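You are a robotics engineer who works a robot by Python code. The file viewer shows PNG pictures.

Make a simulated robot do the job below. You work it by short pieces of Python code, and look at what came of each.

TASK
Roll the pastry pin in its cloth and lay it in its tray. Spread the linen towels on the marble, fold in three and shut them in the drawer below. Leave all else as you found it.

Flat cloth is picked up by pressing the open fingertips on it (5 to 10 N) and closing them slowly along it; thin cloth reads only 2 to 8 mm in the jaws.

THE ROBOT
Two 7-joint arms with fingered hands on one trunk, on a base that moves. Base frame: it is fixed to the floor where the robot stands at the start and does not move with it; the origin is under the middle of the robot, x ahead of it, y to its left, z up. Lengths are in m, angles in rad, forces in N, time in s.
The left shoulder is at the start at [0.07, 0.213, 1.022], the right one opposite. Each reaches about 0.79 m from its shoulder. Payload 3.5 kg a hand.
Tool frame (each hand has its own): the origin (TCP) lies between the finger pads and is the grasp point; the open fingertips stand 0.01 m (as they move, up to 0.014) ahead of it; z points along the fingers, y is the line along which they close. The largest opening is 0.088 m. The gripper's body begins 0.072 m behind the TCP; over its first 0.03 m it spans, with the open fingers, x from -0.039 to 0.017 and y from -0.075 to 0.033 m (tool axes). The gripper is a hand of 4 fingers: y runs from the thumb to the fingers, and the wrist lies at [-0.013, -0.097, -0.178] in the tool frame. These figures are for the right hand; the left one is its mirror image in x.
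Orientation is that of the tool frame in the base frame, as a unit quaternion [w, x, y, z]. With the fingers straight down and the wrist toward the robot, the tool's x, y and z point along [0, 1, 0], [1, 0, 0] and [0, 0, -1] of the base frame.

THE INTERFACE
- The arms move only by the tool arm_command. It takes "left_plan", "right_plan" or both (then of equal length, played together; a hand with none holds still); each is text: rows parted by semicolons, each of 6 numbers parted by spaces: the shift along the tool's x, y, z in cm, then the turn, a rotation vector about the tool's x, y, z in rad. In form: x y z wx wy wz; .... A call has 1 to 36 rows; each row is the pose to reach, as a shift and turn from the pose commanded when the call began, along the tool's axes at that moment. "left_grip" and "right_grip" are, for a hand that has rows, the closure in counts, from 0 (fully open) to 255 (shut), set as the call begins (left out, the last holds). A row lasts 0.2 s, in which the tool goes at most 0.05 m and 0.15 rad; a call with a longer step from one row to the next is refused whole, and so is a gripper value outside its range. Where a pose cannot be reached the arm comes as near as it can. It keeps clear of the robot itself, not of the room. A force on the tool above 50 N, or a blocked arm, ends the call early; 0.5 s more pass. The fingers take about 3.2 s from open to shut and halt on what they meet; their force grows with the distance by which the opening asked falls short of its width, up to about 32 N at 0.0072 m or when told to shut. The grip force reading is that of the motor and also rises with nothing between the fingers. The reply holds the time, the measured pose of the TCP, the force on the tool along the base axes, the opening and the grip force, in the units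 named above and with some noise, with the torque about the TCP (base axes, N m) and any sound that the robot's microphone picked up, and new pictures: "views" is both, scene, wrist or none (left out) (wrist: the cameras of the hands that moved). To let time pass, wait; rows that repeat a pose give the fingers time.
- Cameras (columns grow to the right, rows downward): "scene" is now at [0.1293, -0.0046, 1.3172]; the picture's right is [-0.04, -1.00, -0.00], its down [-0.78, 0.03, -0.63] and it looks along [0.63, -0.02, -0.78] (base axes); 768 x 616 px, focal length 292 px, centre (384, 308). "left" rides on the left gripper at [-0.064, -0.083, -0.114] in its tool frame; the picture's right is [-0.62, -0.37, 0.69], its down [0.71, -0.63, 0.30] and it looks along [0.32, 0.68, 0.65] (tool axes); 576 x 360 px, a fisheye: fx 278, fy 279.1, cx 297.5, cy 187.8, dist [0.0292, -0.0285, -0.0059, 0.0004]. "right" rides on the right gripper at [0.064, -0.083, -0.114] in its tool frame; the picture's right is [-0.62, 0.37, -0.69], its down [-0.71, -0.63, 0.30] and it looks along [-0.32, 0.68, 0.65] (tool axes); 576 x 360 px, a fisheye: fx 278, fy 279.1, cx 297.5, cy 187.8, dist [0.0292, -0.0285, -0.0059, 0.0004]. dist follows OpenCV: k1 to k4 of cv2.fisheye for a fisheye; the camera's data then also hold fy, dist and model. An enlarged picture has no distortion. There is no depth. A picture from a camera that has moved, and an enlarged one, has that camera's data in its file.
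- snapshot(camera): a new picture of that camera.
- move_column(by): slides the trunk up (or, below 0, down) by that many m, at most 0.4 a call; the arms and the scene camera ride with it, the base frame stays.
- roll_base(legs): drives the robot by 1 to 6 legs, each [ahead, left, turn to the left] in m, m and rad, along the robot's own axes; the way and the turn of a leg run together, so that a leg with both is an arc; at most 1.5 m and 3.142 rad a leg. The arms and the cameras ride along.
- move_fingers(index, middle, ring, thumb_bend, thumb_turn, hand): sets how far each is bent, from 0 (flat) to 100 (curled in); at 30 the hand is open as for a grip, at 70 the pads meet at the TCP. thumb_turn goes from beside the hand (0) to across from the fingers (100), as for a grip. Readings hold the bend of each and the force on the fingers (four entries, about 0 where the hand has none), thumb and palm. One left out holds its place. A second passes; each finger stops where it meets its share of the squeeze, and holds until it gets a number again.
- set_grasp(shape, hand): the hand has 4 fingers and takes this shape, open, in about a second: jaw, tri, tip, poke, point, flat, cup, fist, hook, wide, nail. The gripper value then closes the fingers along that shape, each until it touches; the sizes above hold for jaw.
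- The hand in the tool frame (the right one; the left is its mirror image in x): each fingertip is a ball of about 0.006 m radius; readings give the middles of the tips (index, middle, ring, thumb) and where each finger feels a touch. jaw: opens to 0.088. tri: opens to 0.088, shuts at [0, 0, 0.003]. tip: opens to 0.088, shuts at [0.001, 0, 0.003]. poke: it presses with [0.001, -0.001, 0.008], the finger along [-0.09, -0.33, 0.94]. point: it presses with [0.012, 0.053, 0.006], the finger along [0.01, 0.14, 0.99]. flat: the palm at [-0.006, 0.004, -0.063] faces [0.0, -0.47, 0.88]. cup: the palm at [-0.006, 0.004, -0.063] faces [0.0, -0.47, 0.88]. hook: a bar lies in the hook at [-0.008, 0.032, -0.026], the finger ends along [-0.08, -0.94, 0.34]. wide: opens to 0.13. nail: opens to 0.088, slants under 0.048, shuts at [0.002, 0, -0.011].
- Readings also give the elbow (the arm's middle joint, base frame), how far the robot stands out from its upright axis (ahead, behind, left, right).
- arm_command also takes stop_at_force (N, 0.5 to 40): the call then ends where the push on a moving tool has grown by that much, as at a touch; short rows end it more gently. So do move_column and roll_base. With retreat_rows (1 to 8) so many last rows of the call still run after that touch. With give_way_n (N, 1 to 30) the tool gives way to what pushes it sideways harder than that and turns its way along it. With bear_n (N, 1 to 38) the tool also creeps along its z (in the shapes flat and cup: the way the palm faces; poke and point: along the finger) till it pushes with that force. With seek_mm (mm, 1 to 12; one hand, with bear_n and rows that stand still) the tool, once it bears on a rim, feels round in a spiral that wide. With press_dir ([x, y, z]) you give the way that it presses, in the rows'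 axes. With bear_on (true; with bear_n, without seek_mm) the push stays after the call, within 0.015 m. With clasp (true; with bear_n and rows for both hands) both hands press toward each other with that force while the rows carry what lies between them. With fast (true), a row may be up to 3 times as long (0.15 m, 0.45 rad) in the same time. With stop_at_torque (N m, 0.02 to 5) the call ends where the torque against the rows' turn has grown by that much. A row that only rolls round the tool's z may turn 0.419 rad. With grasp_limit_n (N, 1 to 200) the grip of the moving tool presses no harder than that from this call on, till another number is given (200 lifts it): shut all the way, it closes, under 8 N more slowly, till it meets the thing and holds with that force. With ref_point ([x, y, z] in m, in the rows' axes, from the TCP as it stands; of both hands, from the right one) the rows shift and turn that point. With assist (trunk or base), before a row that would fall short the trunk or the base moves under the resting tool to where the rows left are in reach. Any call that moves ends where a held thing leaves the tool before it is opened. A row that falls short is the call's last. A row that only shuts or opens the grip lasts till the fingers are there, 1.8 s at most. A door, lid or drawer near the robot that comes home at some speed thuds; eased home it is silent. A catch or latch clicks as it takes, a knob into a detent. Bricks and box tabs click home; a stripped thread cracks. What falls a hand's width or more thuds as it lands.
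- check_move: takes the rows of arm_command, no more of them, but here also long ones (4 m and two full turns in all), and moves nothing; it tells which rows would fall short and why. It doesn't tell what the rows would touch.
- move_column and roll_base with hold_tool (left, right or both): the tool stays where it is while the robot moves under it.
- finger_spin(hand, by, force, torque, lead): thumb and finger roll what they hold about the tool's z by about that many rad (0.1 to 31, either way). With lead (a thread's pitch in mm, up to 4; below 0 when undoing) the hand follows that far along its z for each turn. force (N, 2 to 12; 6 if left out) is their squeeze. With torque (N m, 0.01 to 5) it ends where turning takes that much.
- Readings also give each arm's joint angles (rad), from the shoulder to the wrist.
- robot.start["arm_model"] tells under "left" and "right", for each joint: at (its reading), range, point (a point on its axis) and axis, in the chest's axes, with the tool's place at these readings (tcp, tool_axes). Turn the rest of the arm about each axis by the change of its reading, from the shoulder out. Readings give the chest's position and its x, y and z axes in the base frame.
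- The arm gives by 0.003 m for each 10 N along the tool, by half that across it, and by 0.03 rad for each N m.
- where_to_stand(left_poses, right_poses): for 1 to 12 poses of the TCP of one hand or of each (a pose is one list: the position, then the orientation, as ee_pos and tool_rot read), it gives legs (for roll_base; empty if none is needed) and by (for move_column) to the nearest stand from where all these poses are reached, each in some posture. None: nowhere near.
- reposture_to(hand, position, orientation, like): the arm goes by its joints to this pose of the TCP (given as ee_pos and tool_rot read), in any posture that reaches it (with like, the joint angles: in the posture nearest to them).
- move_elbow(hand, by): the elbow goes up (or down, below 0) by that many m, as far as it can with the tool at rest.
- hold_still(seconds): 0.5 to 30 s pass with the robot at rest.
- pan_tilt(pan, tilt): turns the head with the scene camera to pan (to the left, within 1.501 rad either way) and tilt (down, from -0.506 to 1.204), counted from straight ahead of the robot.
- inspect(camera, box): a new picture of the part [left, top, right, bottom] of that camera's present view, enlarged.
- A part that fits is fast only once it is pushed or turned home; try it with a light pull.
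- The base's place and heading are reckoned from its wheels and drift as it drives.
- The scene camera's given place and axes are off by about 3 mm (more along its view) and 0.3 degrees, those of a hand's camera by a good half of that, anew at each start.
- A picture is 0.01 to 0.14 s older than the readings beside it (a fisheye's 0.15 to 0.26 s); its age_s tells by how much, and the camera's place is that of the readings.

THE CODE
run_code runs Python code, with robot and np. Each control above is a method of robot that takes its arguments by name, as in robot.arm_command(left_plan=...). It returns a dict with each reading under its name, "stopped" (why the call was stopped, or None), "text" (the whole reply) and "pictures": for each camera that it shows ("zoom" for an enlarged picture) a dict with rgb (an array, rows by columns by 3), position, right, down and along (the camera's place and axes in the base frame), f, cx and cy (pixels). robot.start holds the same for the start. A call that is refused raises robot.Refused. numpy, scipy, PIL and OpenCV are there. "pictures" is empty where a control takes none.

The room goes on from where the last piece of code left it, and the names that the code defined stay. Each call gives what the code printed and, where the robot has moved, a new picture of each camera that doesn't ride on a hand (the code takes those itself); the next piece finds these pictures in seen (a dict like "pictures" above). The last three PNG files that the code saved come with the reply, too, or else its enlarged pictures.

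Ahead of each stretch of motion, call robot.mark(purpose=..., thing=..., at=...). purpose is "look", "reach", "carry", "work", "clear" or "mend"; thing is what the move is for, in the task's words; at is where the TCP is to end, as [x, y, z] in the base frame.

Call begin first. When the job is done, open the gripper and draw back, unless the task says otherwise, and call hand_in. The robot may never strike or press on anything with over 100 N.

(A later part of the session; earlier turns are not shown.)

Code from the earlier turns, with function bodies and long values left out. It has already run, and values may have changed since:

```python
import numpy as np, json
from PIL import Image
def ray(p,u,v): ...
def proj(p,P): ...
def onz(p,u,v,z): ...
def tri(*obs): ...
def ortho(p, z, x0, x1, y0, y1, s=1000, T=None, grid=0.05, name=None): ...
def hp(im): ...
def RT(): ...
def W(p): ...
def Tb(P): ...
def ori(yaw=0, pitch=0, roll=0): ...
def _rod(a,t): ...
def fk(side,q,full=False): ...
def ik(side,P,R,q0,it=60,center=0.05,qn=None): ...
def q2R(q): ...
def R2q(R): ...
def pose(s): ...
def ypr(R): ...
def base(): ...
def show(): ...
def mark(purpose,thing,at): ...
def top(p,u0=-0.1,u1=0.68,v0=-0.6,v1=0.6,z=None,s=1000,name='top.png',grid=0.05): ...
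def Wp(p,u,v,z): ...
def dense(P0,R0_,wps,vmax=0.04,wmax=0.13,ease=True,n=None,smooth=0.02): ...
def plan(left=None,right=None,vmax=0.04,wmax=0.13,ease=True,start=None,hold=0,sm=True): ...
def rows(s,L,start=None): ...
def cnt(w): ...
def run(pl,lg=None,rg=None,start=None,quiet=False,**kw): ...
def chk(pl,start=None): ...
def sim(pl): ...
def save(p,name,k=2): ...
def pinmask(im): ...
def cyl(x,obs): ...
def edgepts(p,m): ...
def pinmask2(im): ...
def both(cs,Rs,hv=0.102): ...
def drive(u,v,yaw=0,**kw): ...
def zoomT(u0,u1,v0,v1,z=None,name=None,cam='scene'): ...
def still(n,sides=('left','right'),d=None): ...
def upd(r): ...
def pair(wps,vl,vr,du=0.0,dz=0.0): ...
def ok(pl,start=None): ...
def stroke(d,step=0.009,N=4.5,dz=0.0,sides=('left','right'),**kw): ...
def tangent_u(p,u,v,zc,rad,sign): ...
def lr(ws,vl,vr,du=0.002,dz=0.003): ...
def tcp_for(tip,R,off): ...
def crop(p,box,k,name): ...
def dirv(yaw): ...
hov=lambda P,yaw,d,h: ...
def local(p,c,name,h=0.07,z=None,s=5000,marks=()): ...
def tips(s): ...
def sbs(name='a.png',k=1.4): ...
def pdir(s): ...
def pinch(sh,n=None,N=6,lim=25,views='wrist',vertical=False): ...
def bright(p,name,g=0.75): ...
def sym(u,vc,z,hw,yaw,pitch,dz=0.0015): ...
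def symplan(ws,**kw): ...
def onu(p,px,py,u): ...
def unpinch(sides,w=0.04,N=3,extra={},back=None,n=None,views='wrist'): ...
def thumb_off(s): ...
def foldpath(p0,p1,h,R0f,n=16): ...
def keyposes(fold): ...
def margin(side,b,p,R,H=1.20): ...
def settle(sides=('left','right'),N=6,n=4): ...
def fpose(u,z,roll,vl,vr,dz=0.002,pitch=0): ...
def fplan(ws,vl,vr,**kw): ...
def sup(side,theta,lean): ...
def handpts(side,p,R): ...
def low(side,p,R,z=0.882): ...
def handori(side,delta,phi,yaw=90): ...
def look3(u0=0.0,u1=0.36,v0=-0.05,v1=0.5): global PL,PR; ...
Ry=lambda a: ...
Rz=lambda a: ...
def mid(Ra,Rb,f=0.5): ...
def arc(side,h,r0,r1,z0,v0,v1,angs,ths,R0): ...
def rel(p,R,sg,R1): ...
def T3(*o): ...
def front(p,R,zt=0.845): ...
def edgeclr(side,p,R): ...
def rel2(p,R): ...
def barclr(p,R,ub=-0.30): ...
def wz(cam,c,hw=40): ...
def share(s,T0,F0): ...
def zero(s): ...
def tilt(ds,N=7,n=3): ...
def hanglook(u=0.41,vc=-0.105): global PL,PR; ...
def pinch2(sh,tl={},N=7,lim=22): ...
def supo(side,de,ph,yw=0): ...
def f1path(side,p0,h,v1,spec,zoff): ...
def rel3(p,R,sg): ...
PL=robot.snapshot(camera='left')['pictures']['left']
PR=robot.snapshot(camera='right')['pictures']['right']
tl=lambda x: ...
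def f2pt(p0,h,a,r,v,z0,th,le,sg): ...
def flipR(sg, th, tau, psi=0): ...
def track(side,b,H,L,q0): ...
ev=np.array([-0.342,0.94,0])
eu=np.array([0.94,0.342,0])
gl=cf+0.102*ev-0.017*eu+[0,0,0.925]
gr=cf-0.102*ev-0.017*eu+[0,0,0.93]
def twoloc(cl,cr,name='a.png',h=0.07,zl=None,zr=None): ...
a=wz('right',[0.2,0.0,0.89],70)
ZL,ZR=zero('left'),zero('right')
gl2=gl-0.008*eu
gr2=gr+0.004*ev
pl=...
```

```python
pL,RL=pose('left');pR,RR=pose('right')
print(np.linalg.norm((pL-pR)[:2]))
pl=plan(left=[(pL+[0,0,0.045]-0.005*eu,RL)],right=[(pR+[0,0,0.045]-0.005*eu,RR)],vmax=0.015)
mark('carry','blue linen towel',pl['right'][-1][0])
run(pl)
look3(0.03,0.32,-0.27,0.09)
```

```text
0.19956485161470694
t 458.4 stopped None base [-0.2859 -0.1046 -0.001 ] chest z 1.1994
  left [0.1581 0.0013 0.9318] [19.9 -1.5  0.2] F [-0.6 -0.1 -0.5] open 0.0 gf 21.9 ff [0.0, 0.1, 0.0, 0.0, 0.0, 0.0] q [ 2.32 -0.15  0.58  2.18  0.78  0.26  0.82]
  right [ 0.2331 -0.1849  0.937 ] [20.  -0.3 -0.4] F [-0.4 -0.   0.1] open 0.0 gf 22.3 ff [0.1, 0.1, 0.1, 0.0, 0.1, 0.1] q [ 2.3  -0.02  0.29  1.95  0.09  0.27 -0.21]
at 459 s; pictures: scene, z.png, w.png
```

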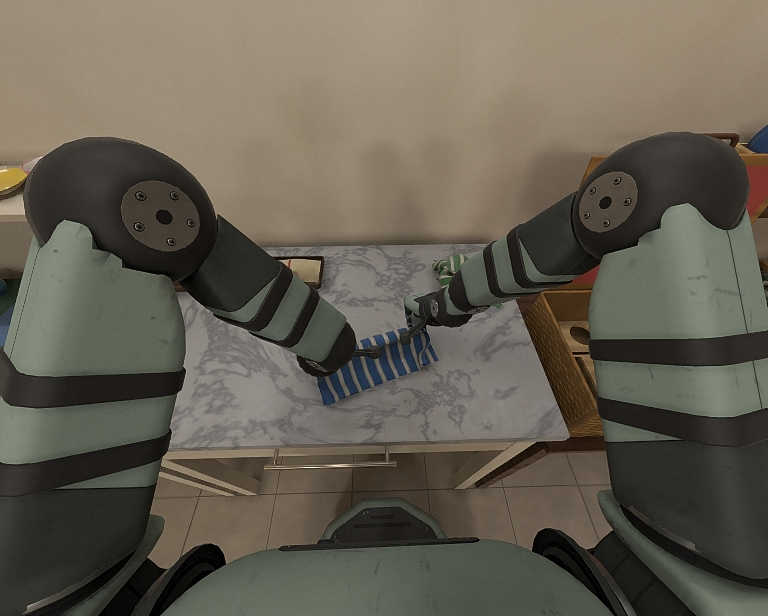

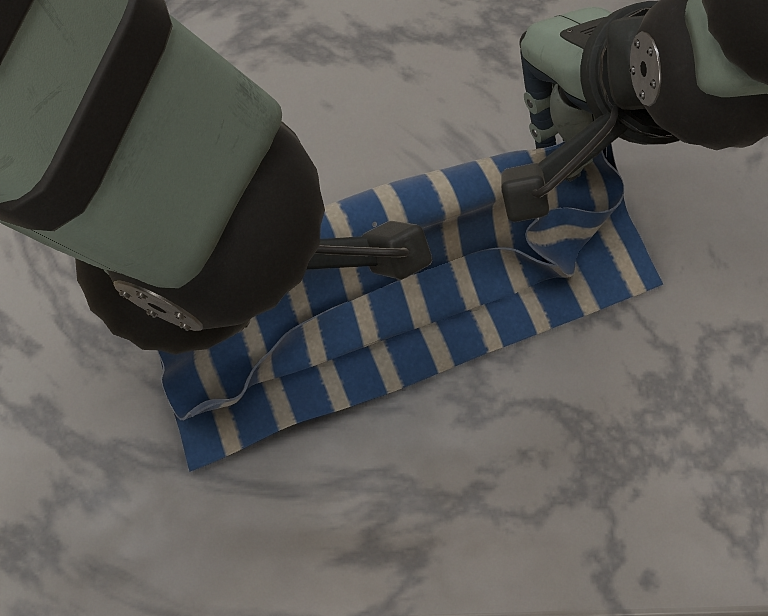

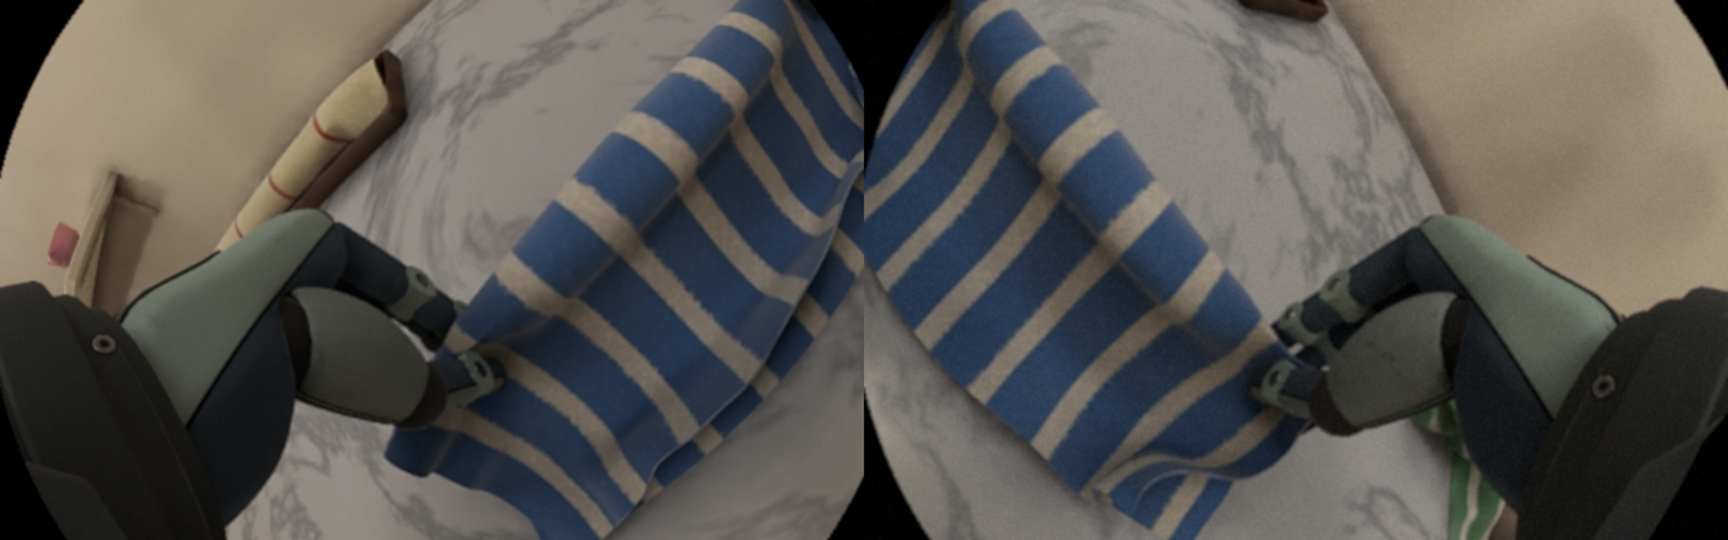

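```python
def packpose(c,yaw,pitch,hw=0.0998,dz=0.0026):
    e=Rz(yaw)@np.array([0,1,0]);c=np.array(c,float)
    return (c+hw*e-[0,0,dz],ori(yaw,pitch)),(c-hw*e+[0,0,dz],ori(yaw,pitch))
def packplan(ws,**kw):
    P=[packpose(*w) for w in ws];return plan(left=[p[0] for p in P],right=[p[1] for p in P],**kw)
c0=(pose('left')[0]+pose('right')[0])/2;print(c0,pose('left')[0]-pose('right')[0])
pl=packplan([([0.188,-0.094,0.985],21,2),([0.18,-0.08,1.012],16,5),([0.165,-0.035,1.022],8,6),([0.15,0.015,1.022],0,6)],vmax=0.025)
ok(pl);sim(pl)
print([round(float(np.linalg.norm((a[0]-b[0])[:2])),4) for a,b in zip(pl['left'],pl['right'])])
```

```text
[ 0.1956 -0.0918  0.9344] [-0.075   0.1863 -0.0052]
10 rows: every row is in reach
left maxerr 0.0 minmargin 0.05 q end [ 2.43  0.86  0.77  2.46  1.01  0.48 -0.15] elbow [-0.0639  0.3227  1.3417]
right maxerr 0.0 minmargin 0.3 q end [ 2.36 -0.1   1.07  2.1   1.12  0.22  0.57] elbow [ 0.0017 -0.26    1.3958]
[0.2005, 0.2, 0.1995, 0.1994, 0.1992, 0.1992, 0.1992, 0.1991, 0.1994, 0.1996]
at 463 s; pictures: scene
```

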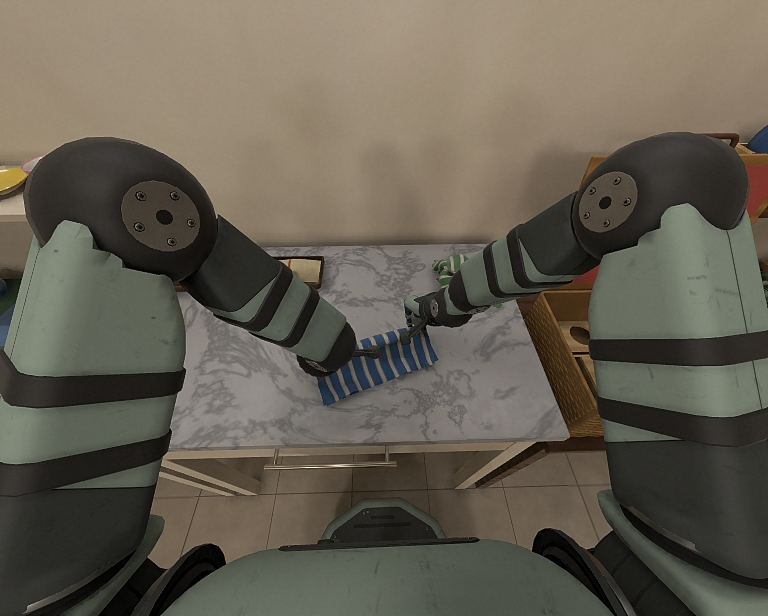

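```python
pl=packplan([([0.19,-0.093,0.985],21,2),([0.188,-0.08,1.012],16,3),([0.186,-0.04,1.02],8,3),([0.185,0.005,1.02],0,3)],vmax=0.025)
if ok(pl):
    sim(pl);mark('carry','blue linen towel',pl['right'][-1][0]);run(pl)
    look3(0.05,0.40,-0.2,0.2)
```

```text
9 rows: every row is in reach
left maxerr 0.0 minmargin 0.2 q end [ 2.37  0.77  0.78  2.28  0.94  0.38 -0.22] elbow [-0.0436  0.303   1.3465]
right maxerr 0.0 minmargin 0.39 q end [ 2.3  -0.02  1.02  1.98  1.05  0.18  0.37] elbow [ 0.0159 -0.2846  1.3847]
t 468.9 stopped None base [-0.2859 -0.1046 -0.001 ] chest z 1.198
  left [0.1839 0.1059 1.0165] [ 0.4  3.1 -0.1] F [-0.6  0.3 -0.7] open 0.0 gf 22.0 ff [0.0, 0.0, 0.1, 0.0, 0.0, 0.1] q [ 2.63  0.45  0.33  2.31  0.5   0.34 -0.12]
  right [ 0.1849 -0.0946  1.0218] [0.2 3.3 0.1] F [-0.  -0.3 -0.3] open 0.0 gf 22.0 ff [0.0, 0.0, 0.0, 0.0, 0.1, 0.0] q [ 2.56 -0.22  0.74  2.02  0.65  0.08  0.52]
at 469 s; pictures: scene, z.png, w.png
```

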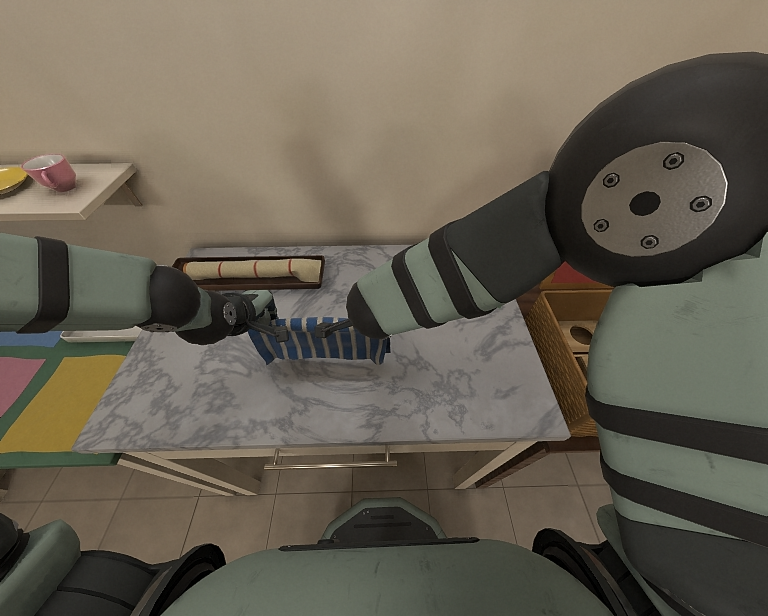

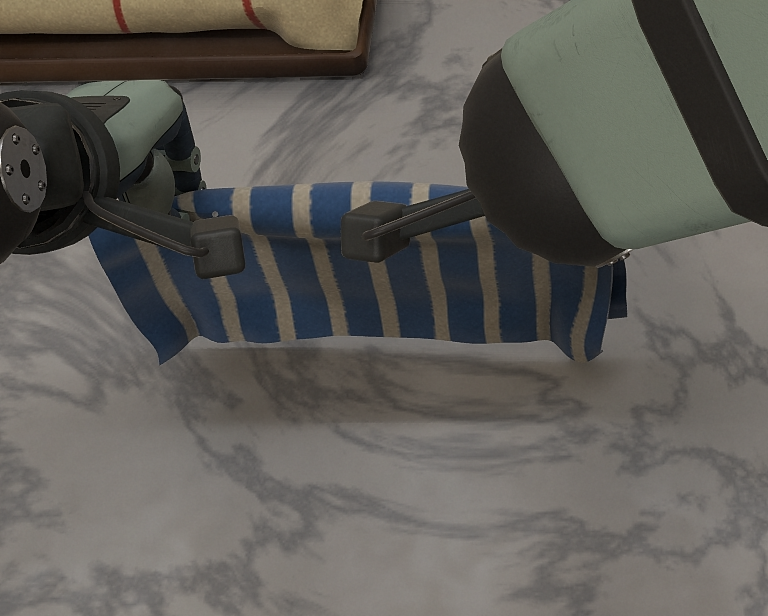

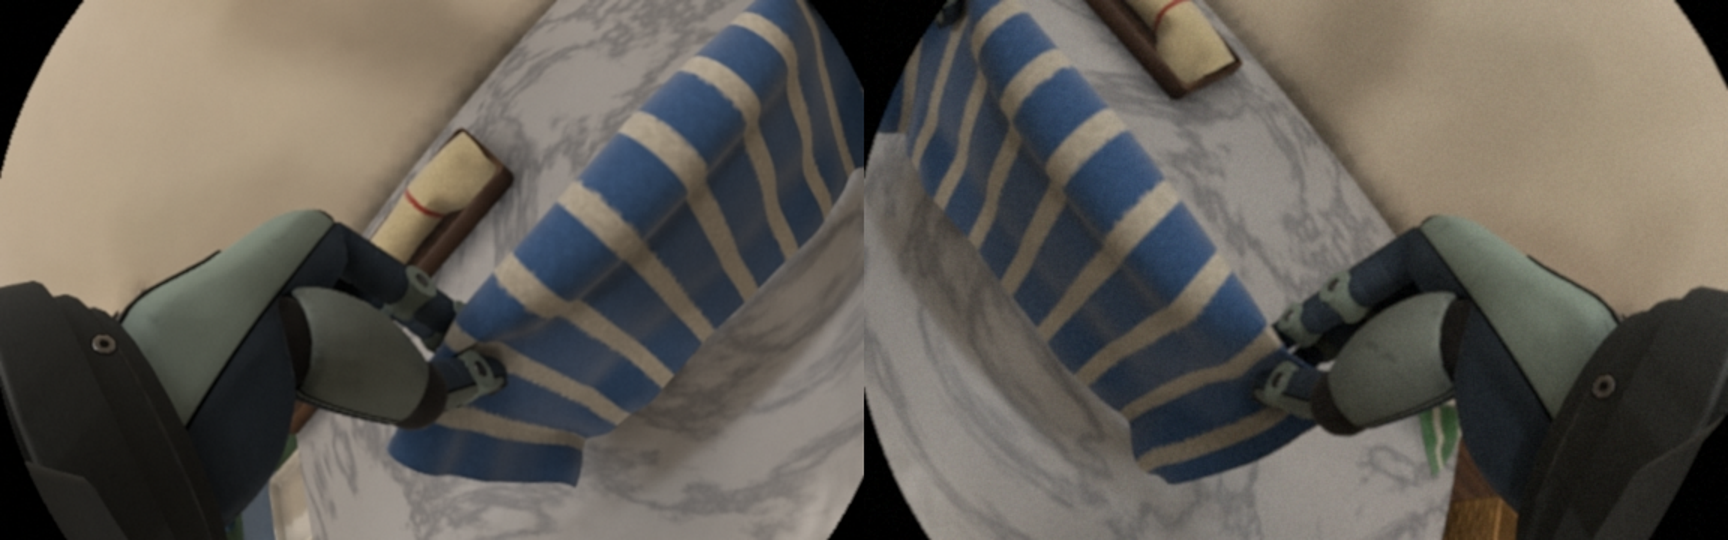

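```python
mark('carry','blue linen towel',[0.06,0.19,1.02])
r=drive(-0.41,0.18,0.0);show()
look3(-0.02,0.30,0.08,0.50)
Z=zoomT(-0.02,0.30,0.08,0.50,name='z.png')
```

```text
t 472.3 stopped None base [-0.4125  0.1826  0.017 ] chest z 1.1981
  left [0.0561 0.3995 1.0167] [ 0.9  3.1 -0.1] F [-0.6  0.2 -0.7] open 0.0 gf 21.9 ff [0.0, 0.1, 0.1, 0.0, 0.0, 0.1] q [ 2.63  0.45  0.34  2.31  0.5   0.34 -0.12]
  right [0.0587 0.1989 1.022 ] [0.7 3.2 0.2] F [-0.1  0.2 -0.1] open 0.0 gf 21.9 ff [0.1, 0.0, 0.0, 0.0, 0.0, 0.0] q [ 2.56 -0.22  0.74  2.02  0.65  0.08  0.52]
at 474 s; pictures: scene, w.png, z.png
```

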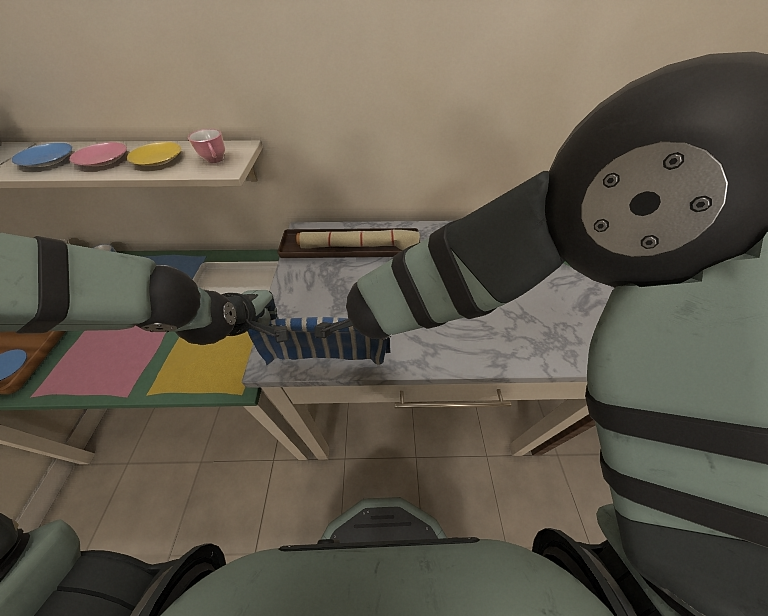

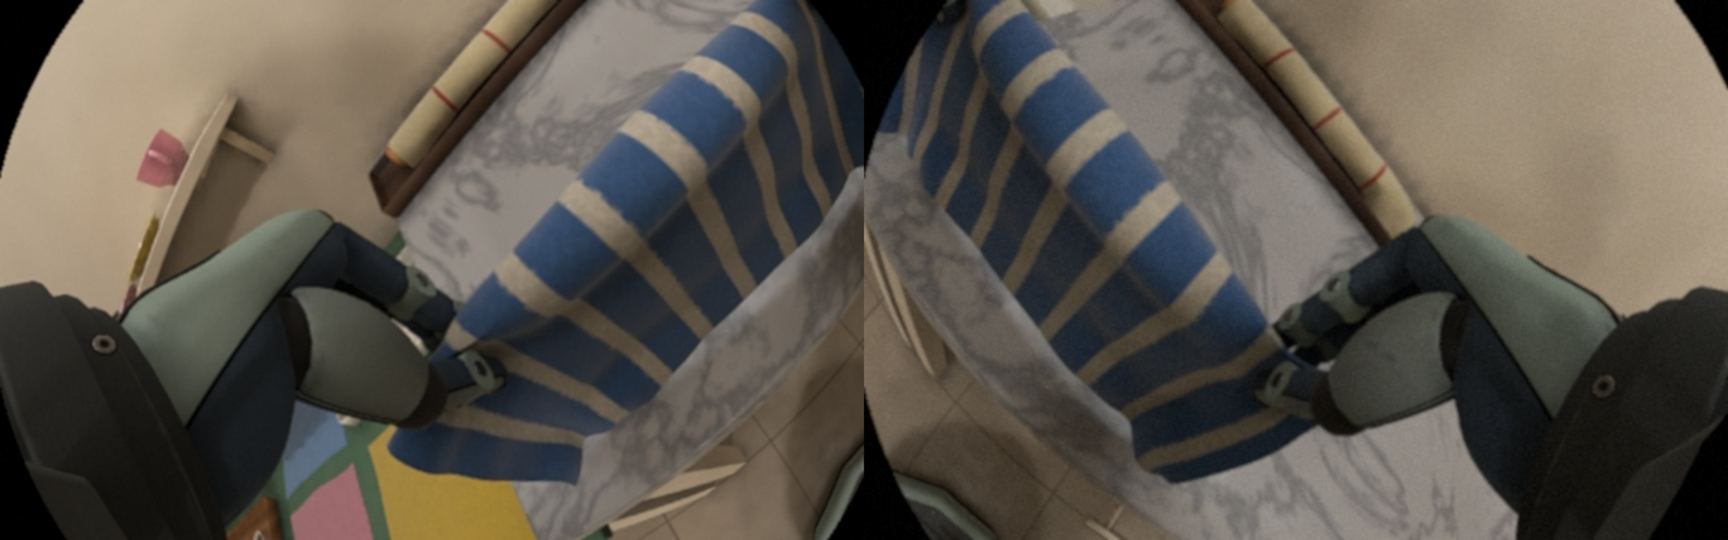

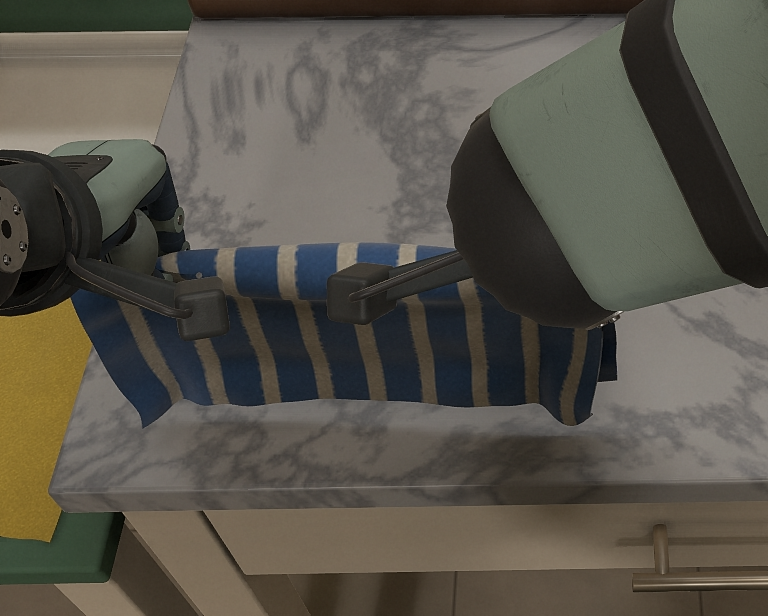

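```python
print('LB corner',T3((Z,143,428),(PL,577/1.5,486/1.5)))
print('RB corner',T3((Z,592,415),(PR,(1168-864)/1.5,483/1.5)))
print('rear right',onu(Z,617,380,0.065),onu(Z,617,380,0.075))
print('mid',onu(Z,378,401,0.05),onu(Z,378,401,0.058))
print('table corner',Wp(Z,48,492,0.879),Wp(Z,700,480,0.879))
```

```text
LB corner (array([0.0124, 0.4216, 0.9457]), [0.0008, 0.0008])
RB corner (array([0.0169, 0.1781, 0.9399]), [0.0008, 0.0008])
rear right [0.065  0.1612 0.8959] [0.075  0.1604 0.8787]
mid [0.05   0.3047 0.9032] [0.058  0.3075 0.8889]
table corner [0.0079 0.4975 0.879 ] [0.006 0.114 0.879]
at 474 s; pictures: none, as the robot has not moved
```

```python
vc=0.298
pl=packplan([([0.082,vc,0.985],0.4,2),([0.105,vc,0.955],0,1),([0.135,vc,0.92],0,0),([0.155,vc,0.90],0,-1),([0.16,vc,0.8945],0,-1)],vmax=0.02)
if ok(pl):
    mark('carry','blue linen towel',pl['right'][-1][0]);run(pl,stop_at_force=5)
    look3(-0.02,0.30,0.08,0.50)
```

```text
10 rows: every row is in reach
t 484.4 stopped None base [-0.4125  0.1826  0.017 ] chest z 1.1989
  left [0.1605 0.3978 0.8918] [-0.1 -0.5 -0.2] F [-1.  -0.6 -0.1] open 0.0 gf 21.9 ff [0.1, 0.0, 0.2, 0.1, 0.1, 0.1] q [ 2.08  0.33  0.34  1.73  0.3   0.27 -0.3 ]
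  right [0.1606 0.1981 0.8971] [-0.1 -1.  -0.1] F [-0.4  1.4  1.1] open 0.0 gf 22.4 ff [0.1, 0.0, 0.0, 0.0, 0.0, 0.1] q [ 2.   -0.22  0.58  1.46  0.62  0.11  0.17]
at 485 s; pictures: scene, z.png, w.png
```

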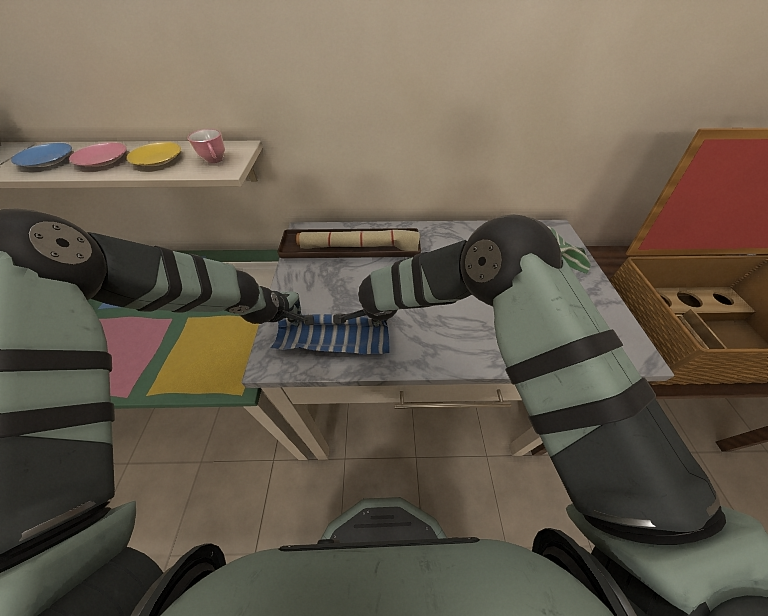

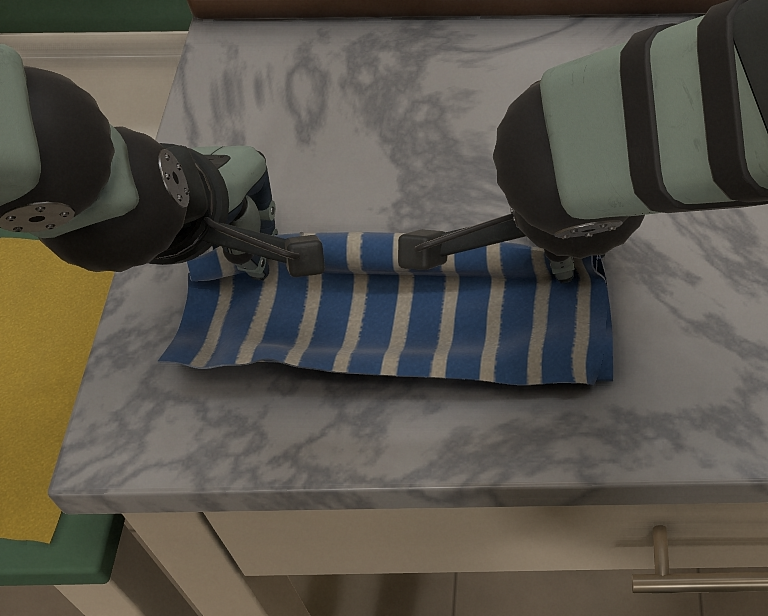

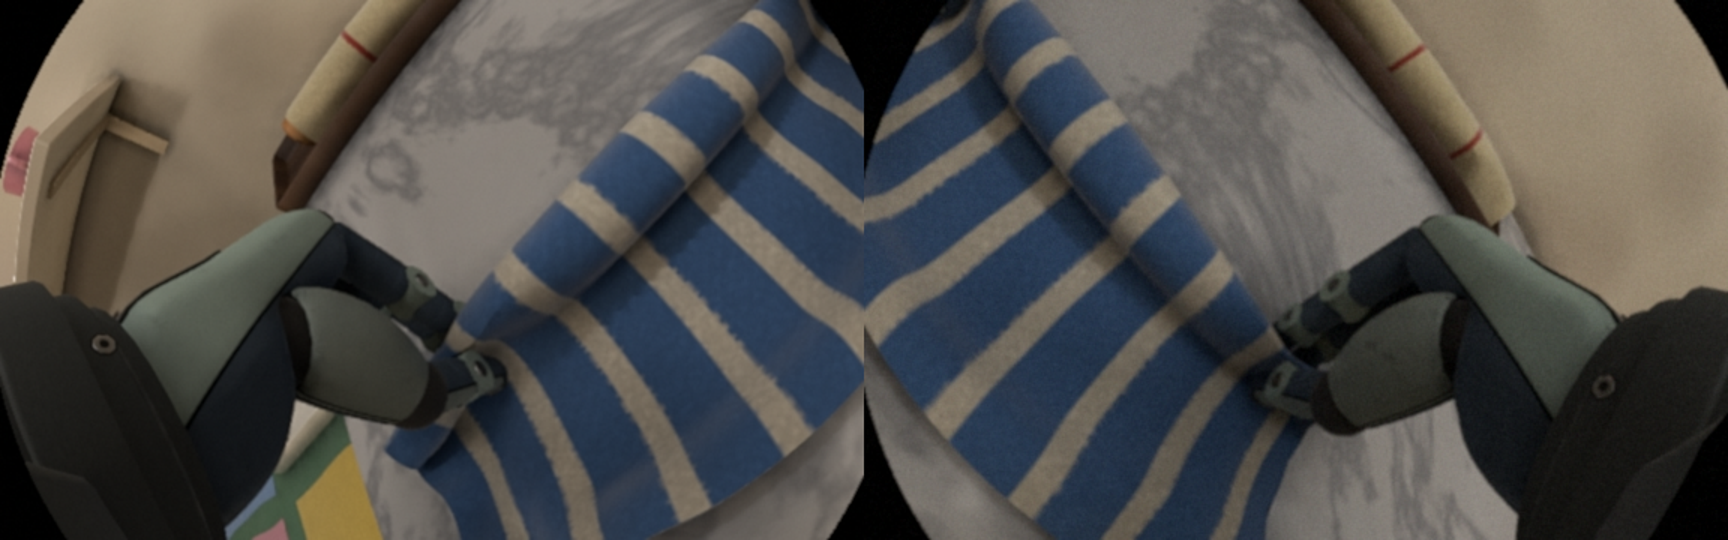

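```python
def rel5(p,R): return [(p+[0.0030*i,0,0.0005*i],R) for i in range(1,8)]+[(p+np.array(d),R) for d in([0.024,0,0.009],[0.026,0,0.022],[0.028,0,0.042],[0.03,0,0.06],[0.03,0,0.068])]
pl={s:rel5(*pose(s)) for s in('left','right')}
mark('clear','blue linen towel',pl['right'][-1][0]);run(pl,lg=0.05,rg=0.05)
look3(-0.02,0.30,0.08,0.50)
```

```text
t 488.2 stopped None base [-0.4125  0.1826  0.017 ] chest z 1.1989
  left [0.1905 0.3974 0.9596] [-0.1 -0.9 -0. ] F [-0.8  0.4 -0.6] open 0.0498 gf 0.0 ff [0.0, 0.0, 0.1, 0.0, 0.1, 0.0] q [ 2.21  0.3   0.36  1.65  0.36  0.06 -0.29]
  right [0.1902 0.1979 0.965 ] [-0.1 -1.  -0.2] F [-0.1 -0.4  0.3] open 0.05 gf 0.1 ff [0.0, 0.1, 0.1, 0.0, 0.1, 0.1] q [ 2.12 -0.2   0.6   1.38  0.63 -0.08  0.1 ]
at 488 s; pictures: scene, z.png, w.png
```

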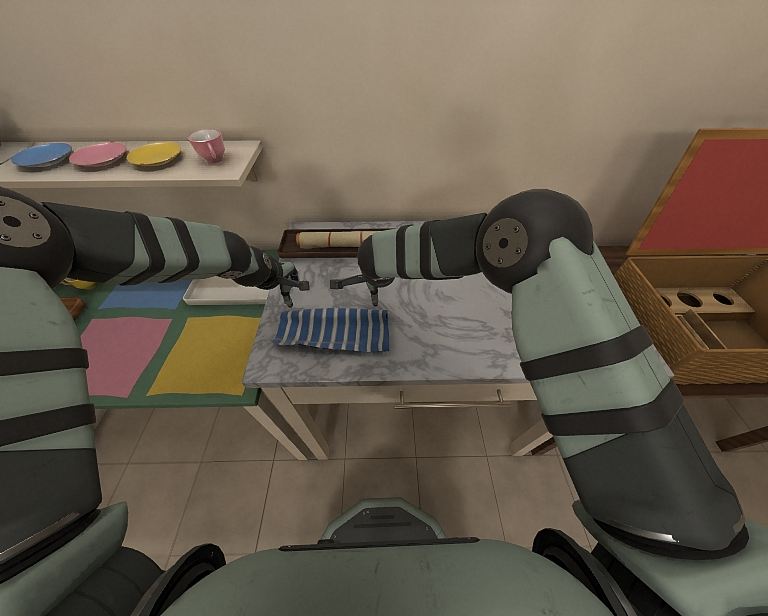

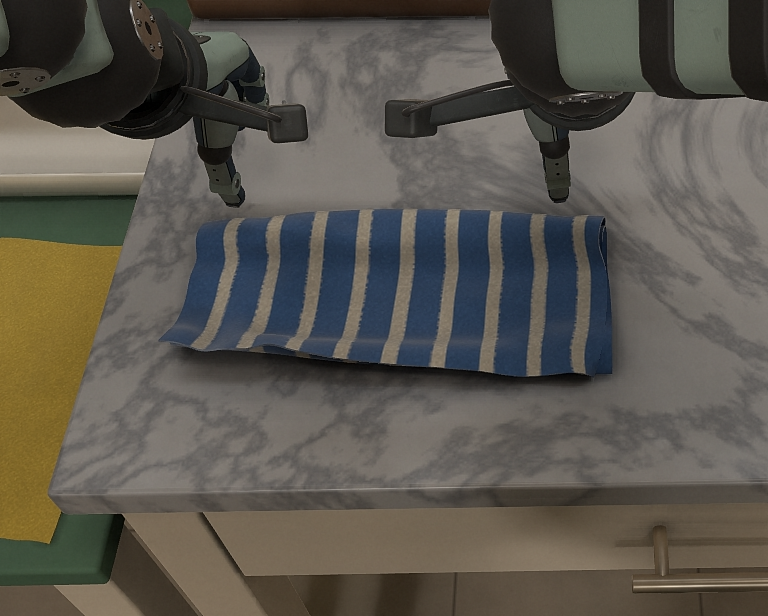

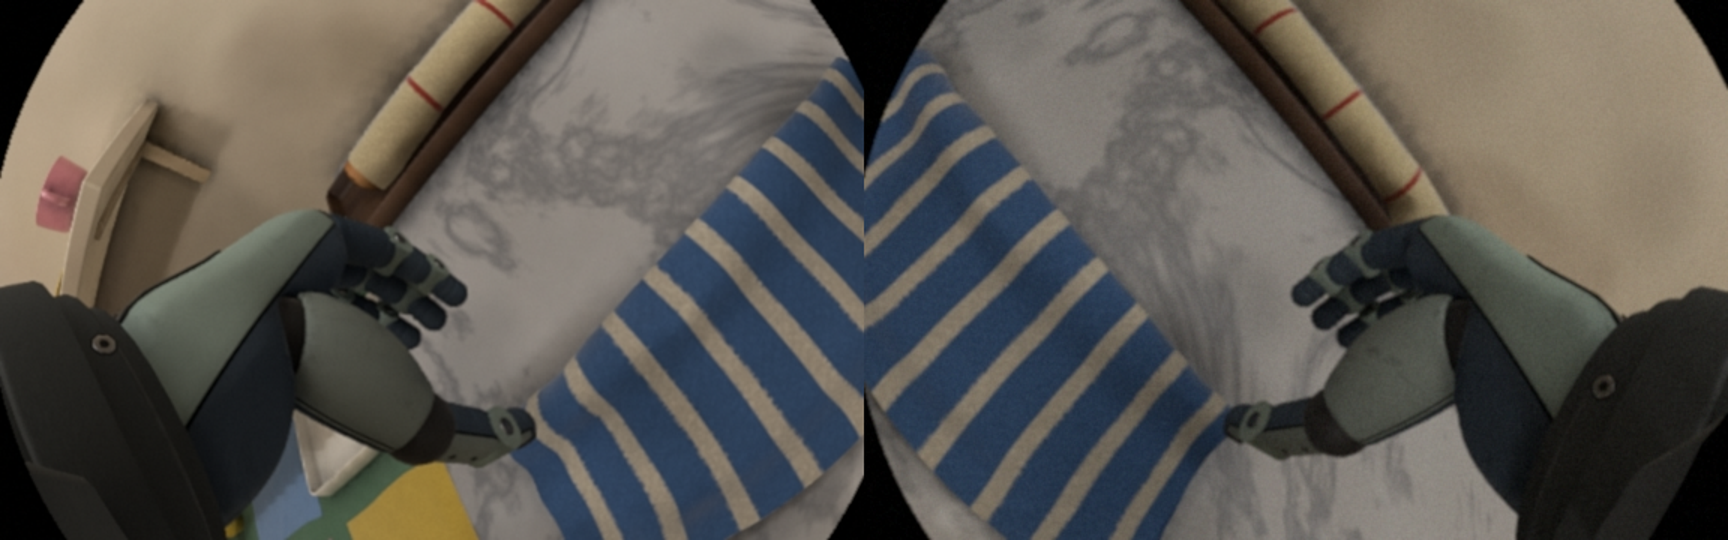

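```python
a=zoomT(0.05,0.14,0.28,0.46,name='a.png');b=zoomT(0.05,0.21,0.13,0.24,name='b.png')
Z=zoomT(-0.02,0.30,0.08,0.50)
for px in [(160,341),(200,224),(604,216),(612,374),(400,366),(400,209)]: print(px,Wp(Z,*px,0.885).round(3),Wp(Z,*px,0.90).round(3))
```

```text
(160, 341) [0.108 0.452 0.885] [0.099 0.445 0.9  ]
(200, 224) [0.203 0.445 0.885] [0.191 0.438 0.9  ]
(604, 216) [0.203 0.165 0.885] [0.191 0.165 0.9  ]
(612, 374) [0.077 0.164 0.885] [0.068 0.164 0.9  ]
(400, 366) [0.086 0.297 0.885] [0.077 0.294 0.9  ]
(400, 209) [0.213 0.307 0.885] [0.201 0.304 0.9  ]
at 488 s; pictures: a.png, b.png
```

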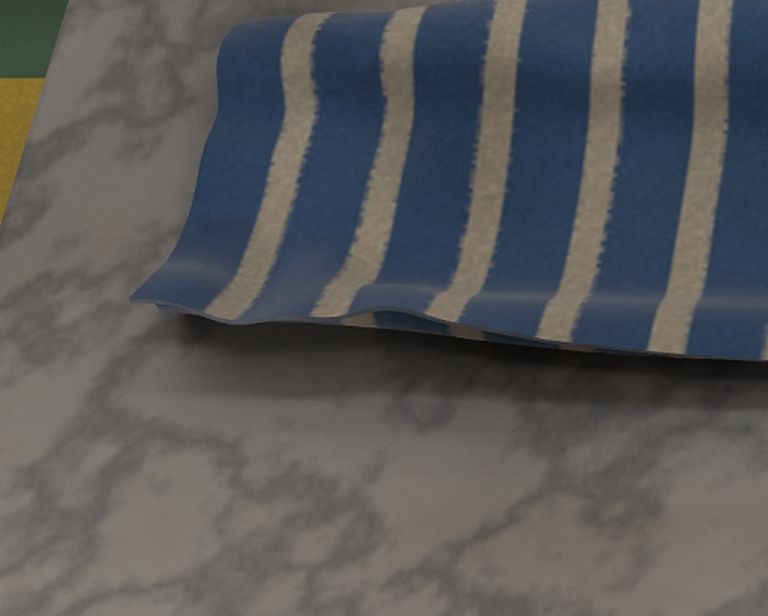

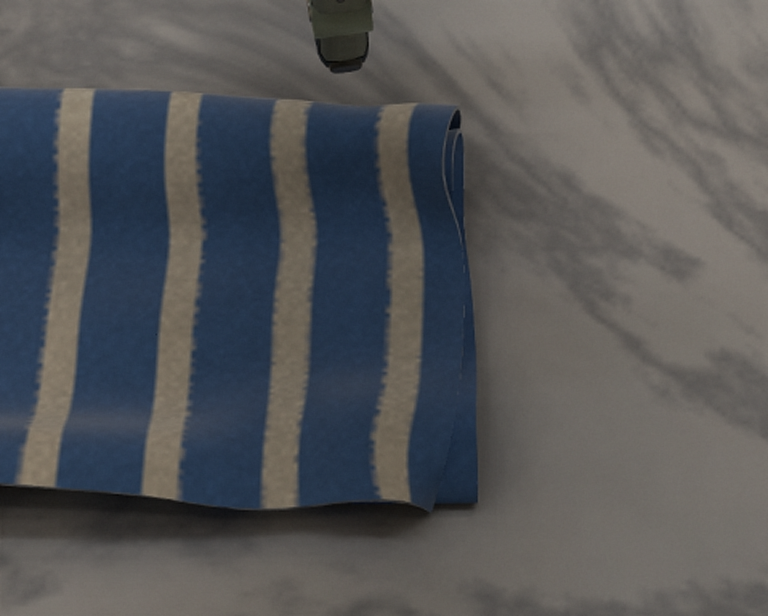

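```python
pl=plan(left=[([0.10,0.395,0.945],ori(0,-3)),([0.074,0.392,0.918],ori(0,-3)),([0.063,0.392,0.897],ori(0,-3)),([0.062,0.392,0.8895],ori(0,-3))],
        right=[([0.09,0.205,0.948],ori(0,-3)),([0.066,0.212,0.922],ori(0,-3)),([0.058,0.212,0.902],ori(0,-3)),([0.057,0.212,0.8945],ori(0,-3))],vmax=0.03)
if ok(pl):
    mark('work','blue linen towel',pl['left'][-1][0]);run(pl)
    look3(-0.02,0.30,0.08,0.50)
```

```text
8 rows: every row is in reach
t 490.4 stopped None base [-0.4125  0.1826  0.017 ] chest z 1.1973
  left [0.0621 0.3913 0.8905] [-0. -3.  0.] F [-0.7  0.2  0.7] open 0.0496 gf 0.1 ff [0.1, 0.0, 0.0, 0.0, 0.0, 0.1] q [ 2.2   0.38  0.32  2.11  0.37  0.48 -0.2 ]
  right [0.0571 0.2119 0.8956] [-0.  -2.8  0.1] F [ 0.2 -0.3  3.2] open 0.0502 gf 0.0 ff [0.1, 0.0, 0.0, 0.0, 0.0, 0.0] q [ 2.08 -0.23  0.75  1.82  0.81  0.26  0.43]
at 490 s; pictures: scene, z.png, w.png
```

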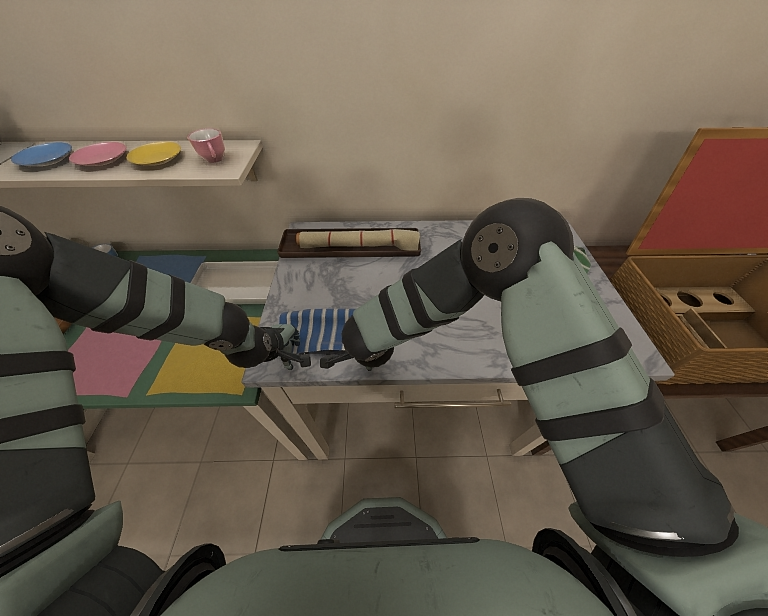

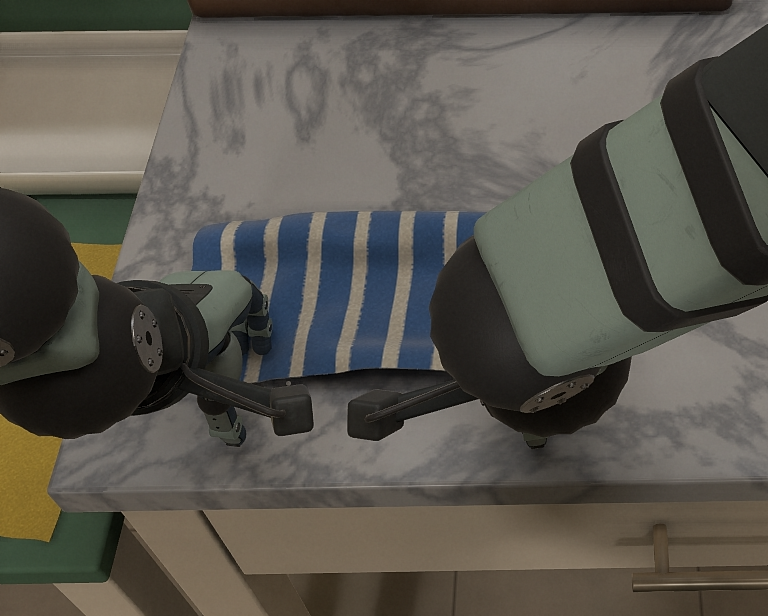

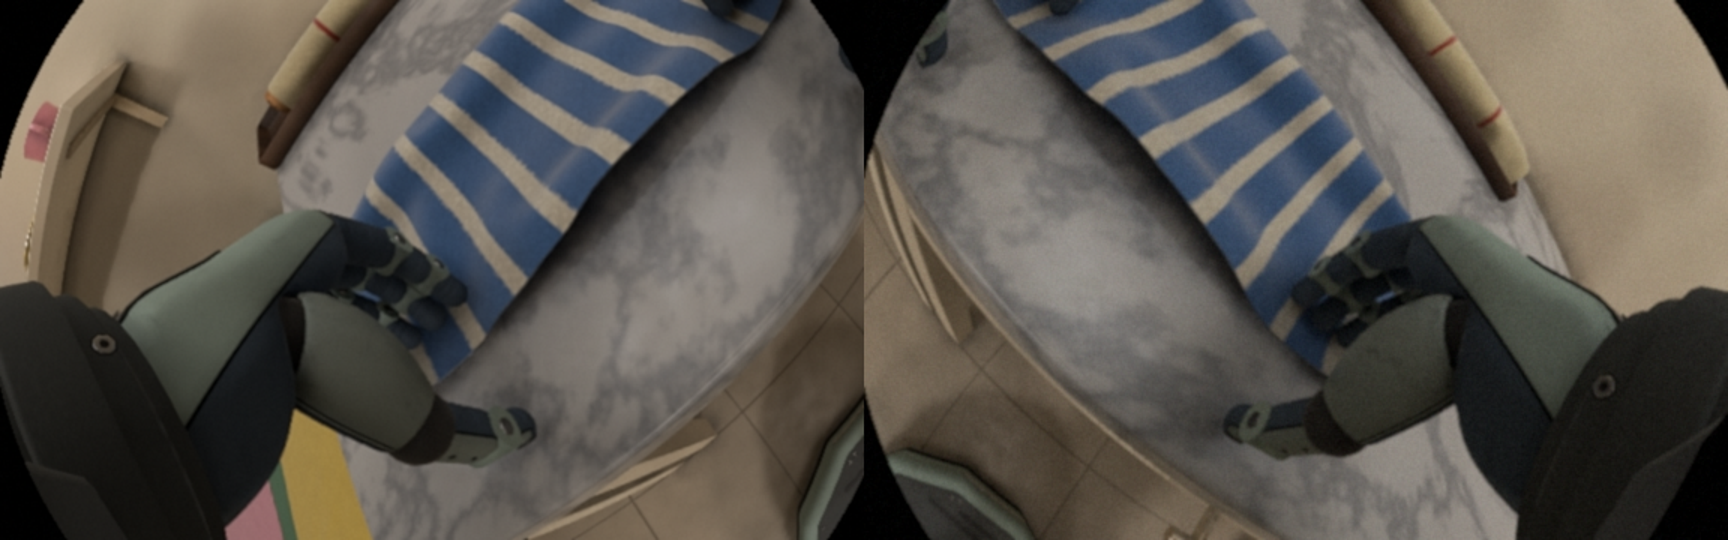

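```python
pL,RL=pose('left');pR,RR=pose('right')
pl=plan(left=[(pL+[0,0,0.025],RL),([0.06,0.385,0.96],ori(-15,0)),([0.06,0.36,0.99],ori(-45,0))],
        right=[(pR+[0,0,0.025],RR),([0.055,0.17,0.965],ori(12,0)),([0.045,0.02,0.99],ori(40,0))],vmax=0.04)
if ok(pl):
    mark('clear','blue linen towel',pl['right'][-1][0]);run(pl,lg=0.04,rg=0.04)
    zoomT(-0.02,0.30,0.08,0.50,name='z.png');G0=zoomT(0.28,0.60,-0.52,-0.22,name='a.png')
```

```text
9 rows: every row is in reach
t 493.2 stopped None base [-0.4125  0.1826  0.017 ] chest z 1.1978
  left [0.0602 0.3598 0.9893] [-44.9   0.    0.1] F [-0.6  0.4 -0.6] open 0.0394 gf 0.1 ff [0.0, 0.0, 0.1, 0.1, 0.0, 0.0] q [ 2.48  0.59  0.27  2.1   0.07 -0.06 -1.08]
  right [0.0458 0.0194 0.9889] [39.8  0.2  0.4] F [-0.1 -0.4  0.3] open 0.0389 gf 0.0 ff [0.0, 0.0, 0.1, 0.0, 0.0, 0.0] q [ 2.49  0.7   0.36  2.2   0.24  0.06 -1.01]
at 493 s; pictures: scene, z.png, a.png
```

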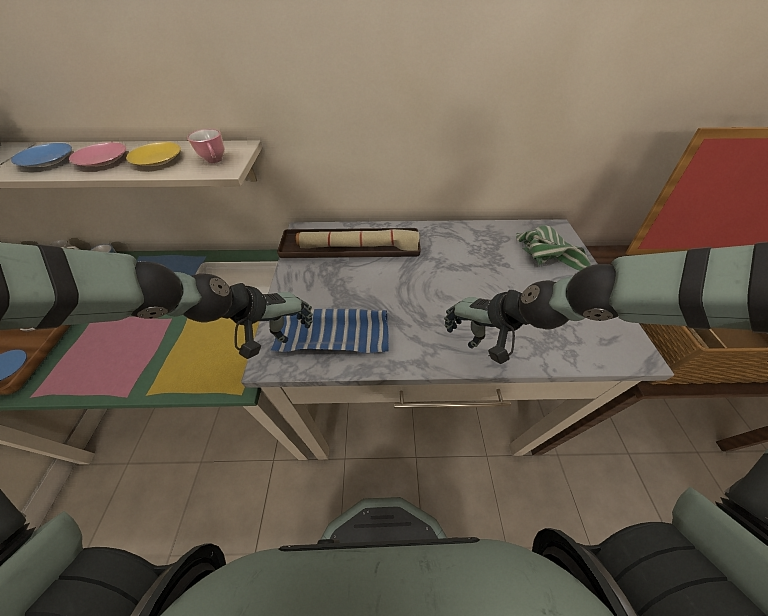

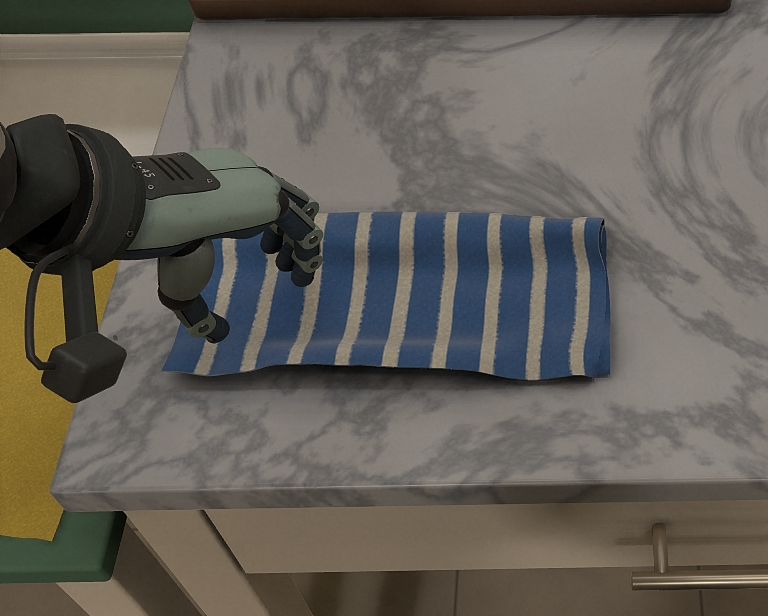

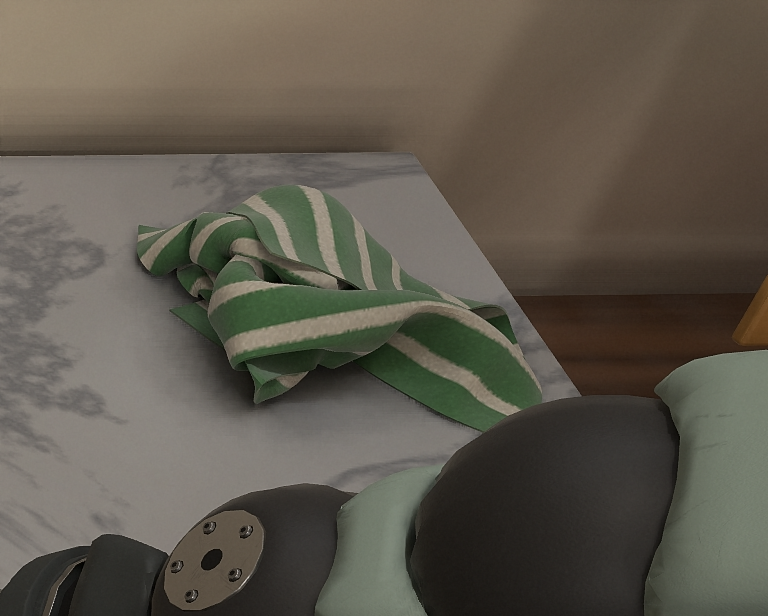

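```python
mark('reach','green linen towel',[0.225,-0.27,0.99])
r=drive(-0.235,-0.11,0.0);show()
G1=zoomT(0.29,0.58,-0.50,-0.24,name='a.png')
PR=robot.snapshot(camera='right')['pictures']['right'];PL=robot.snapshot(camera='left')['pictures']['left']
Image.fromarray(np.hstack([PL['rgb'],PR['rgb']])).resize((1728,540)).save('w.png')
top(G1,0.28,0.6,-0.54,-0.22,s=2600,name='b.png',grid=0.02);
```

```text
t 495.6 stopped None base [-0.2331 -0.1018  0.    ] chest z 1.1977
  left [0.2388 0.0674 0.9899] [-45.5   0.1   0.1] F [-0.6  0.8 -0.5] open 0.0394 gf 0.1 ff [0.0, 0.0, 0.0, 0.0, 0.0, 0.0] q [ 2.49  0.59  0.27  2.1   0.08 -0.05 -1.08]
  right [ 0.2201 -0.2734  0.9895] [39.7 -0.   0. ] F [-0.  -0.2  0. ] open 0.0389 gf 0.1 ff [0.0, 0.0, 0.0, 0.0, 0.1, 0.1] q [ 2.5   0.7   0.36  2.2   0.24  0.06 -1.02]
at 496 s; pictures: scene, a.png, w.png, b.png
```

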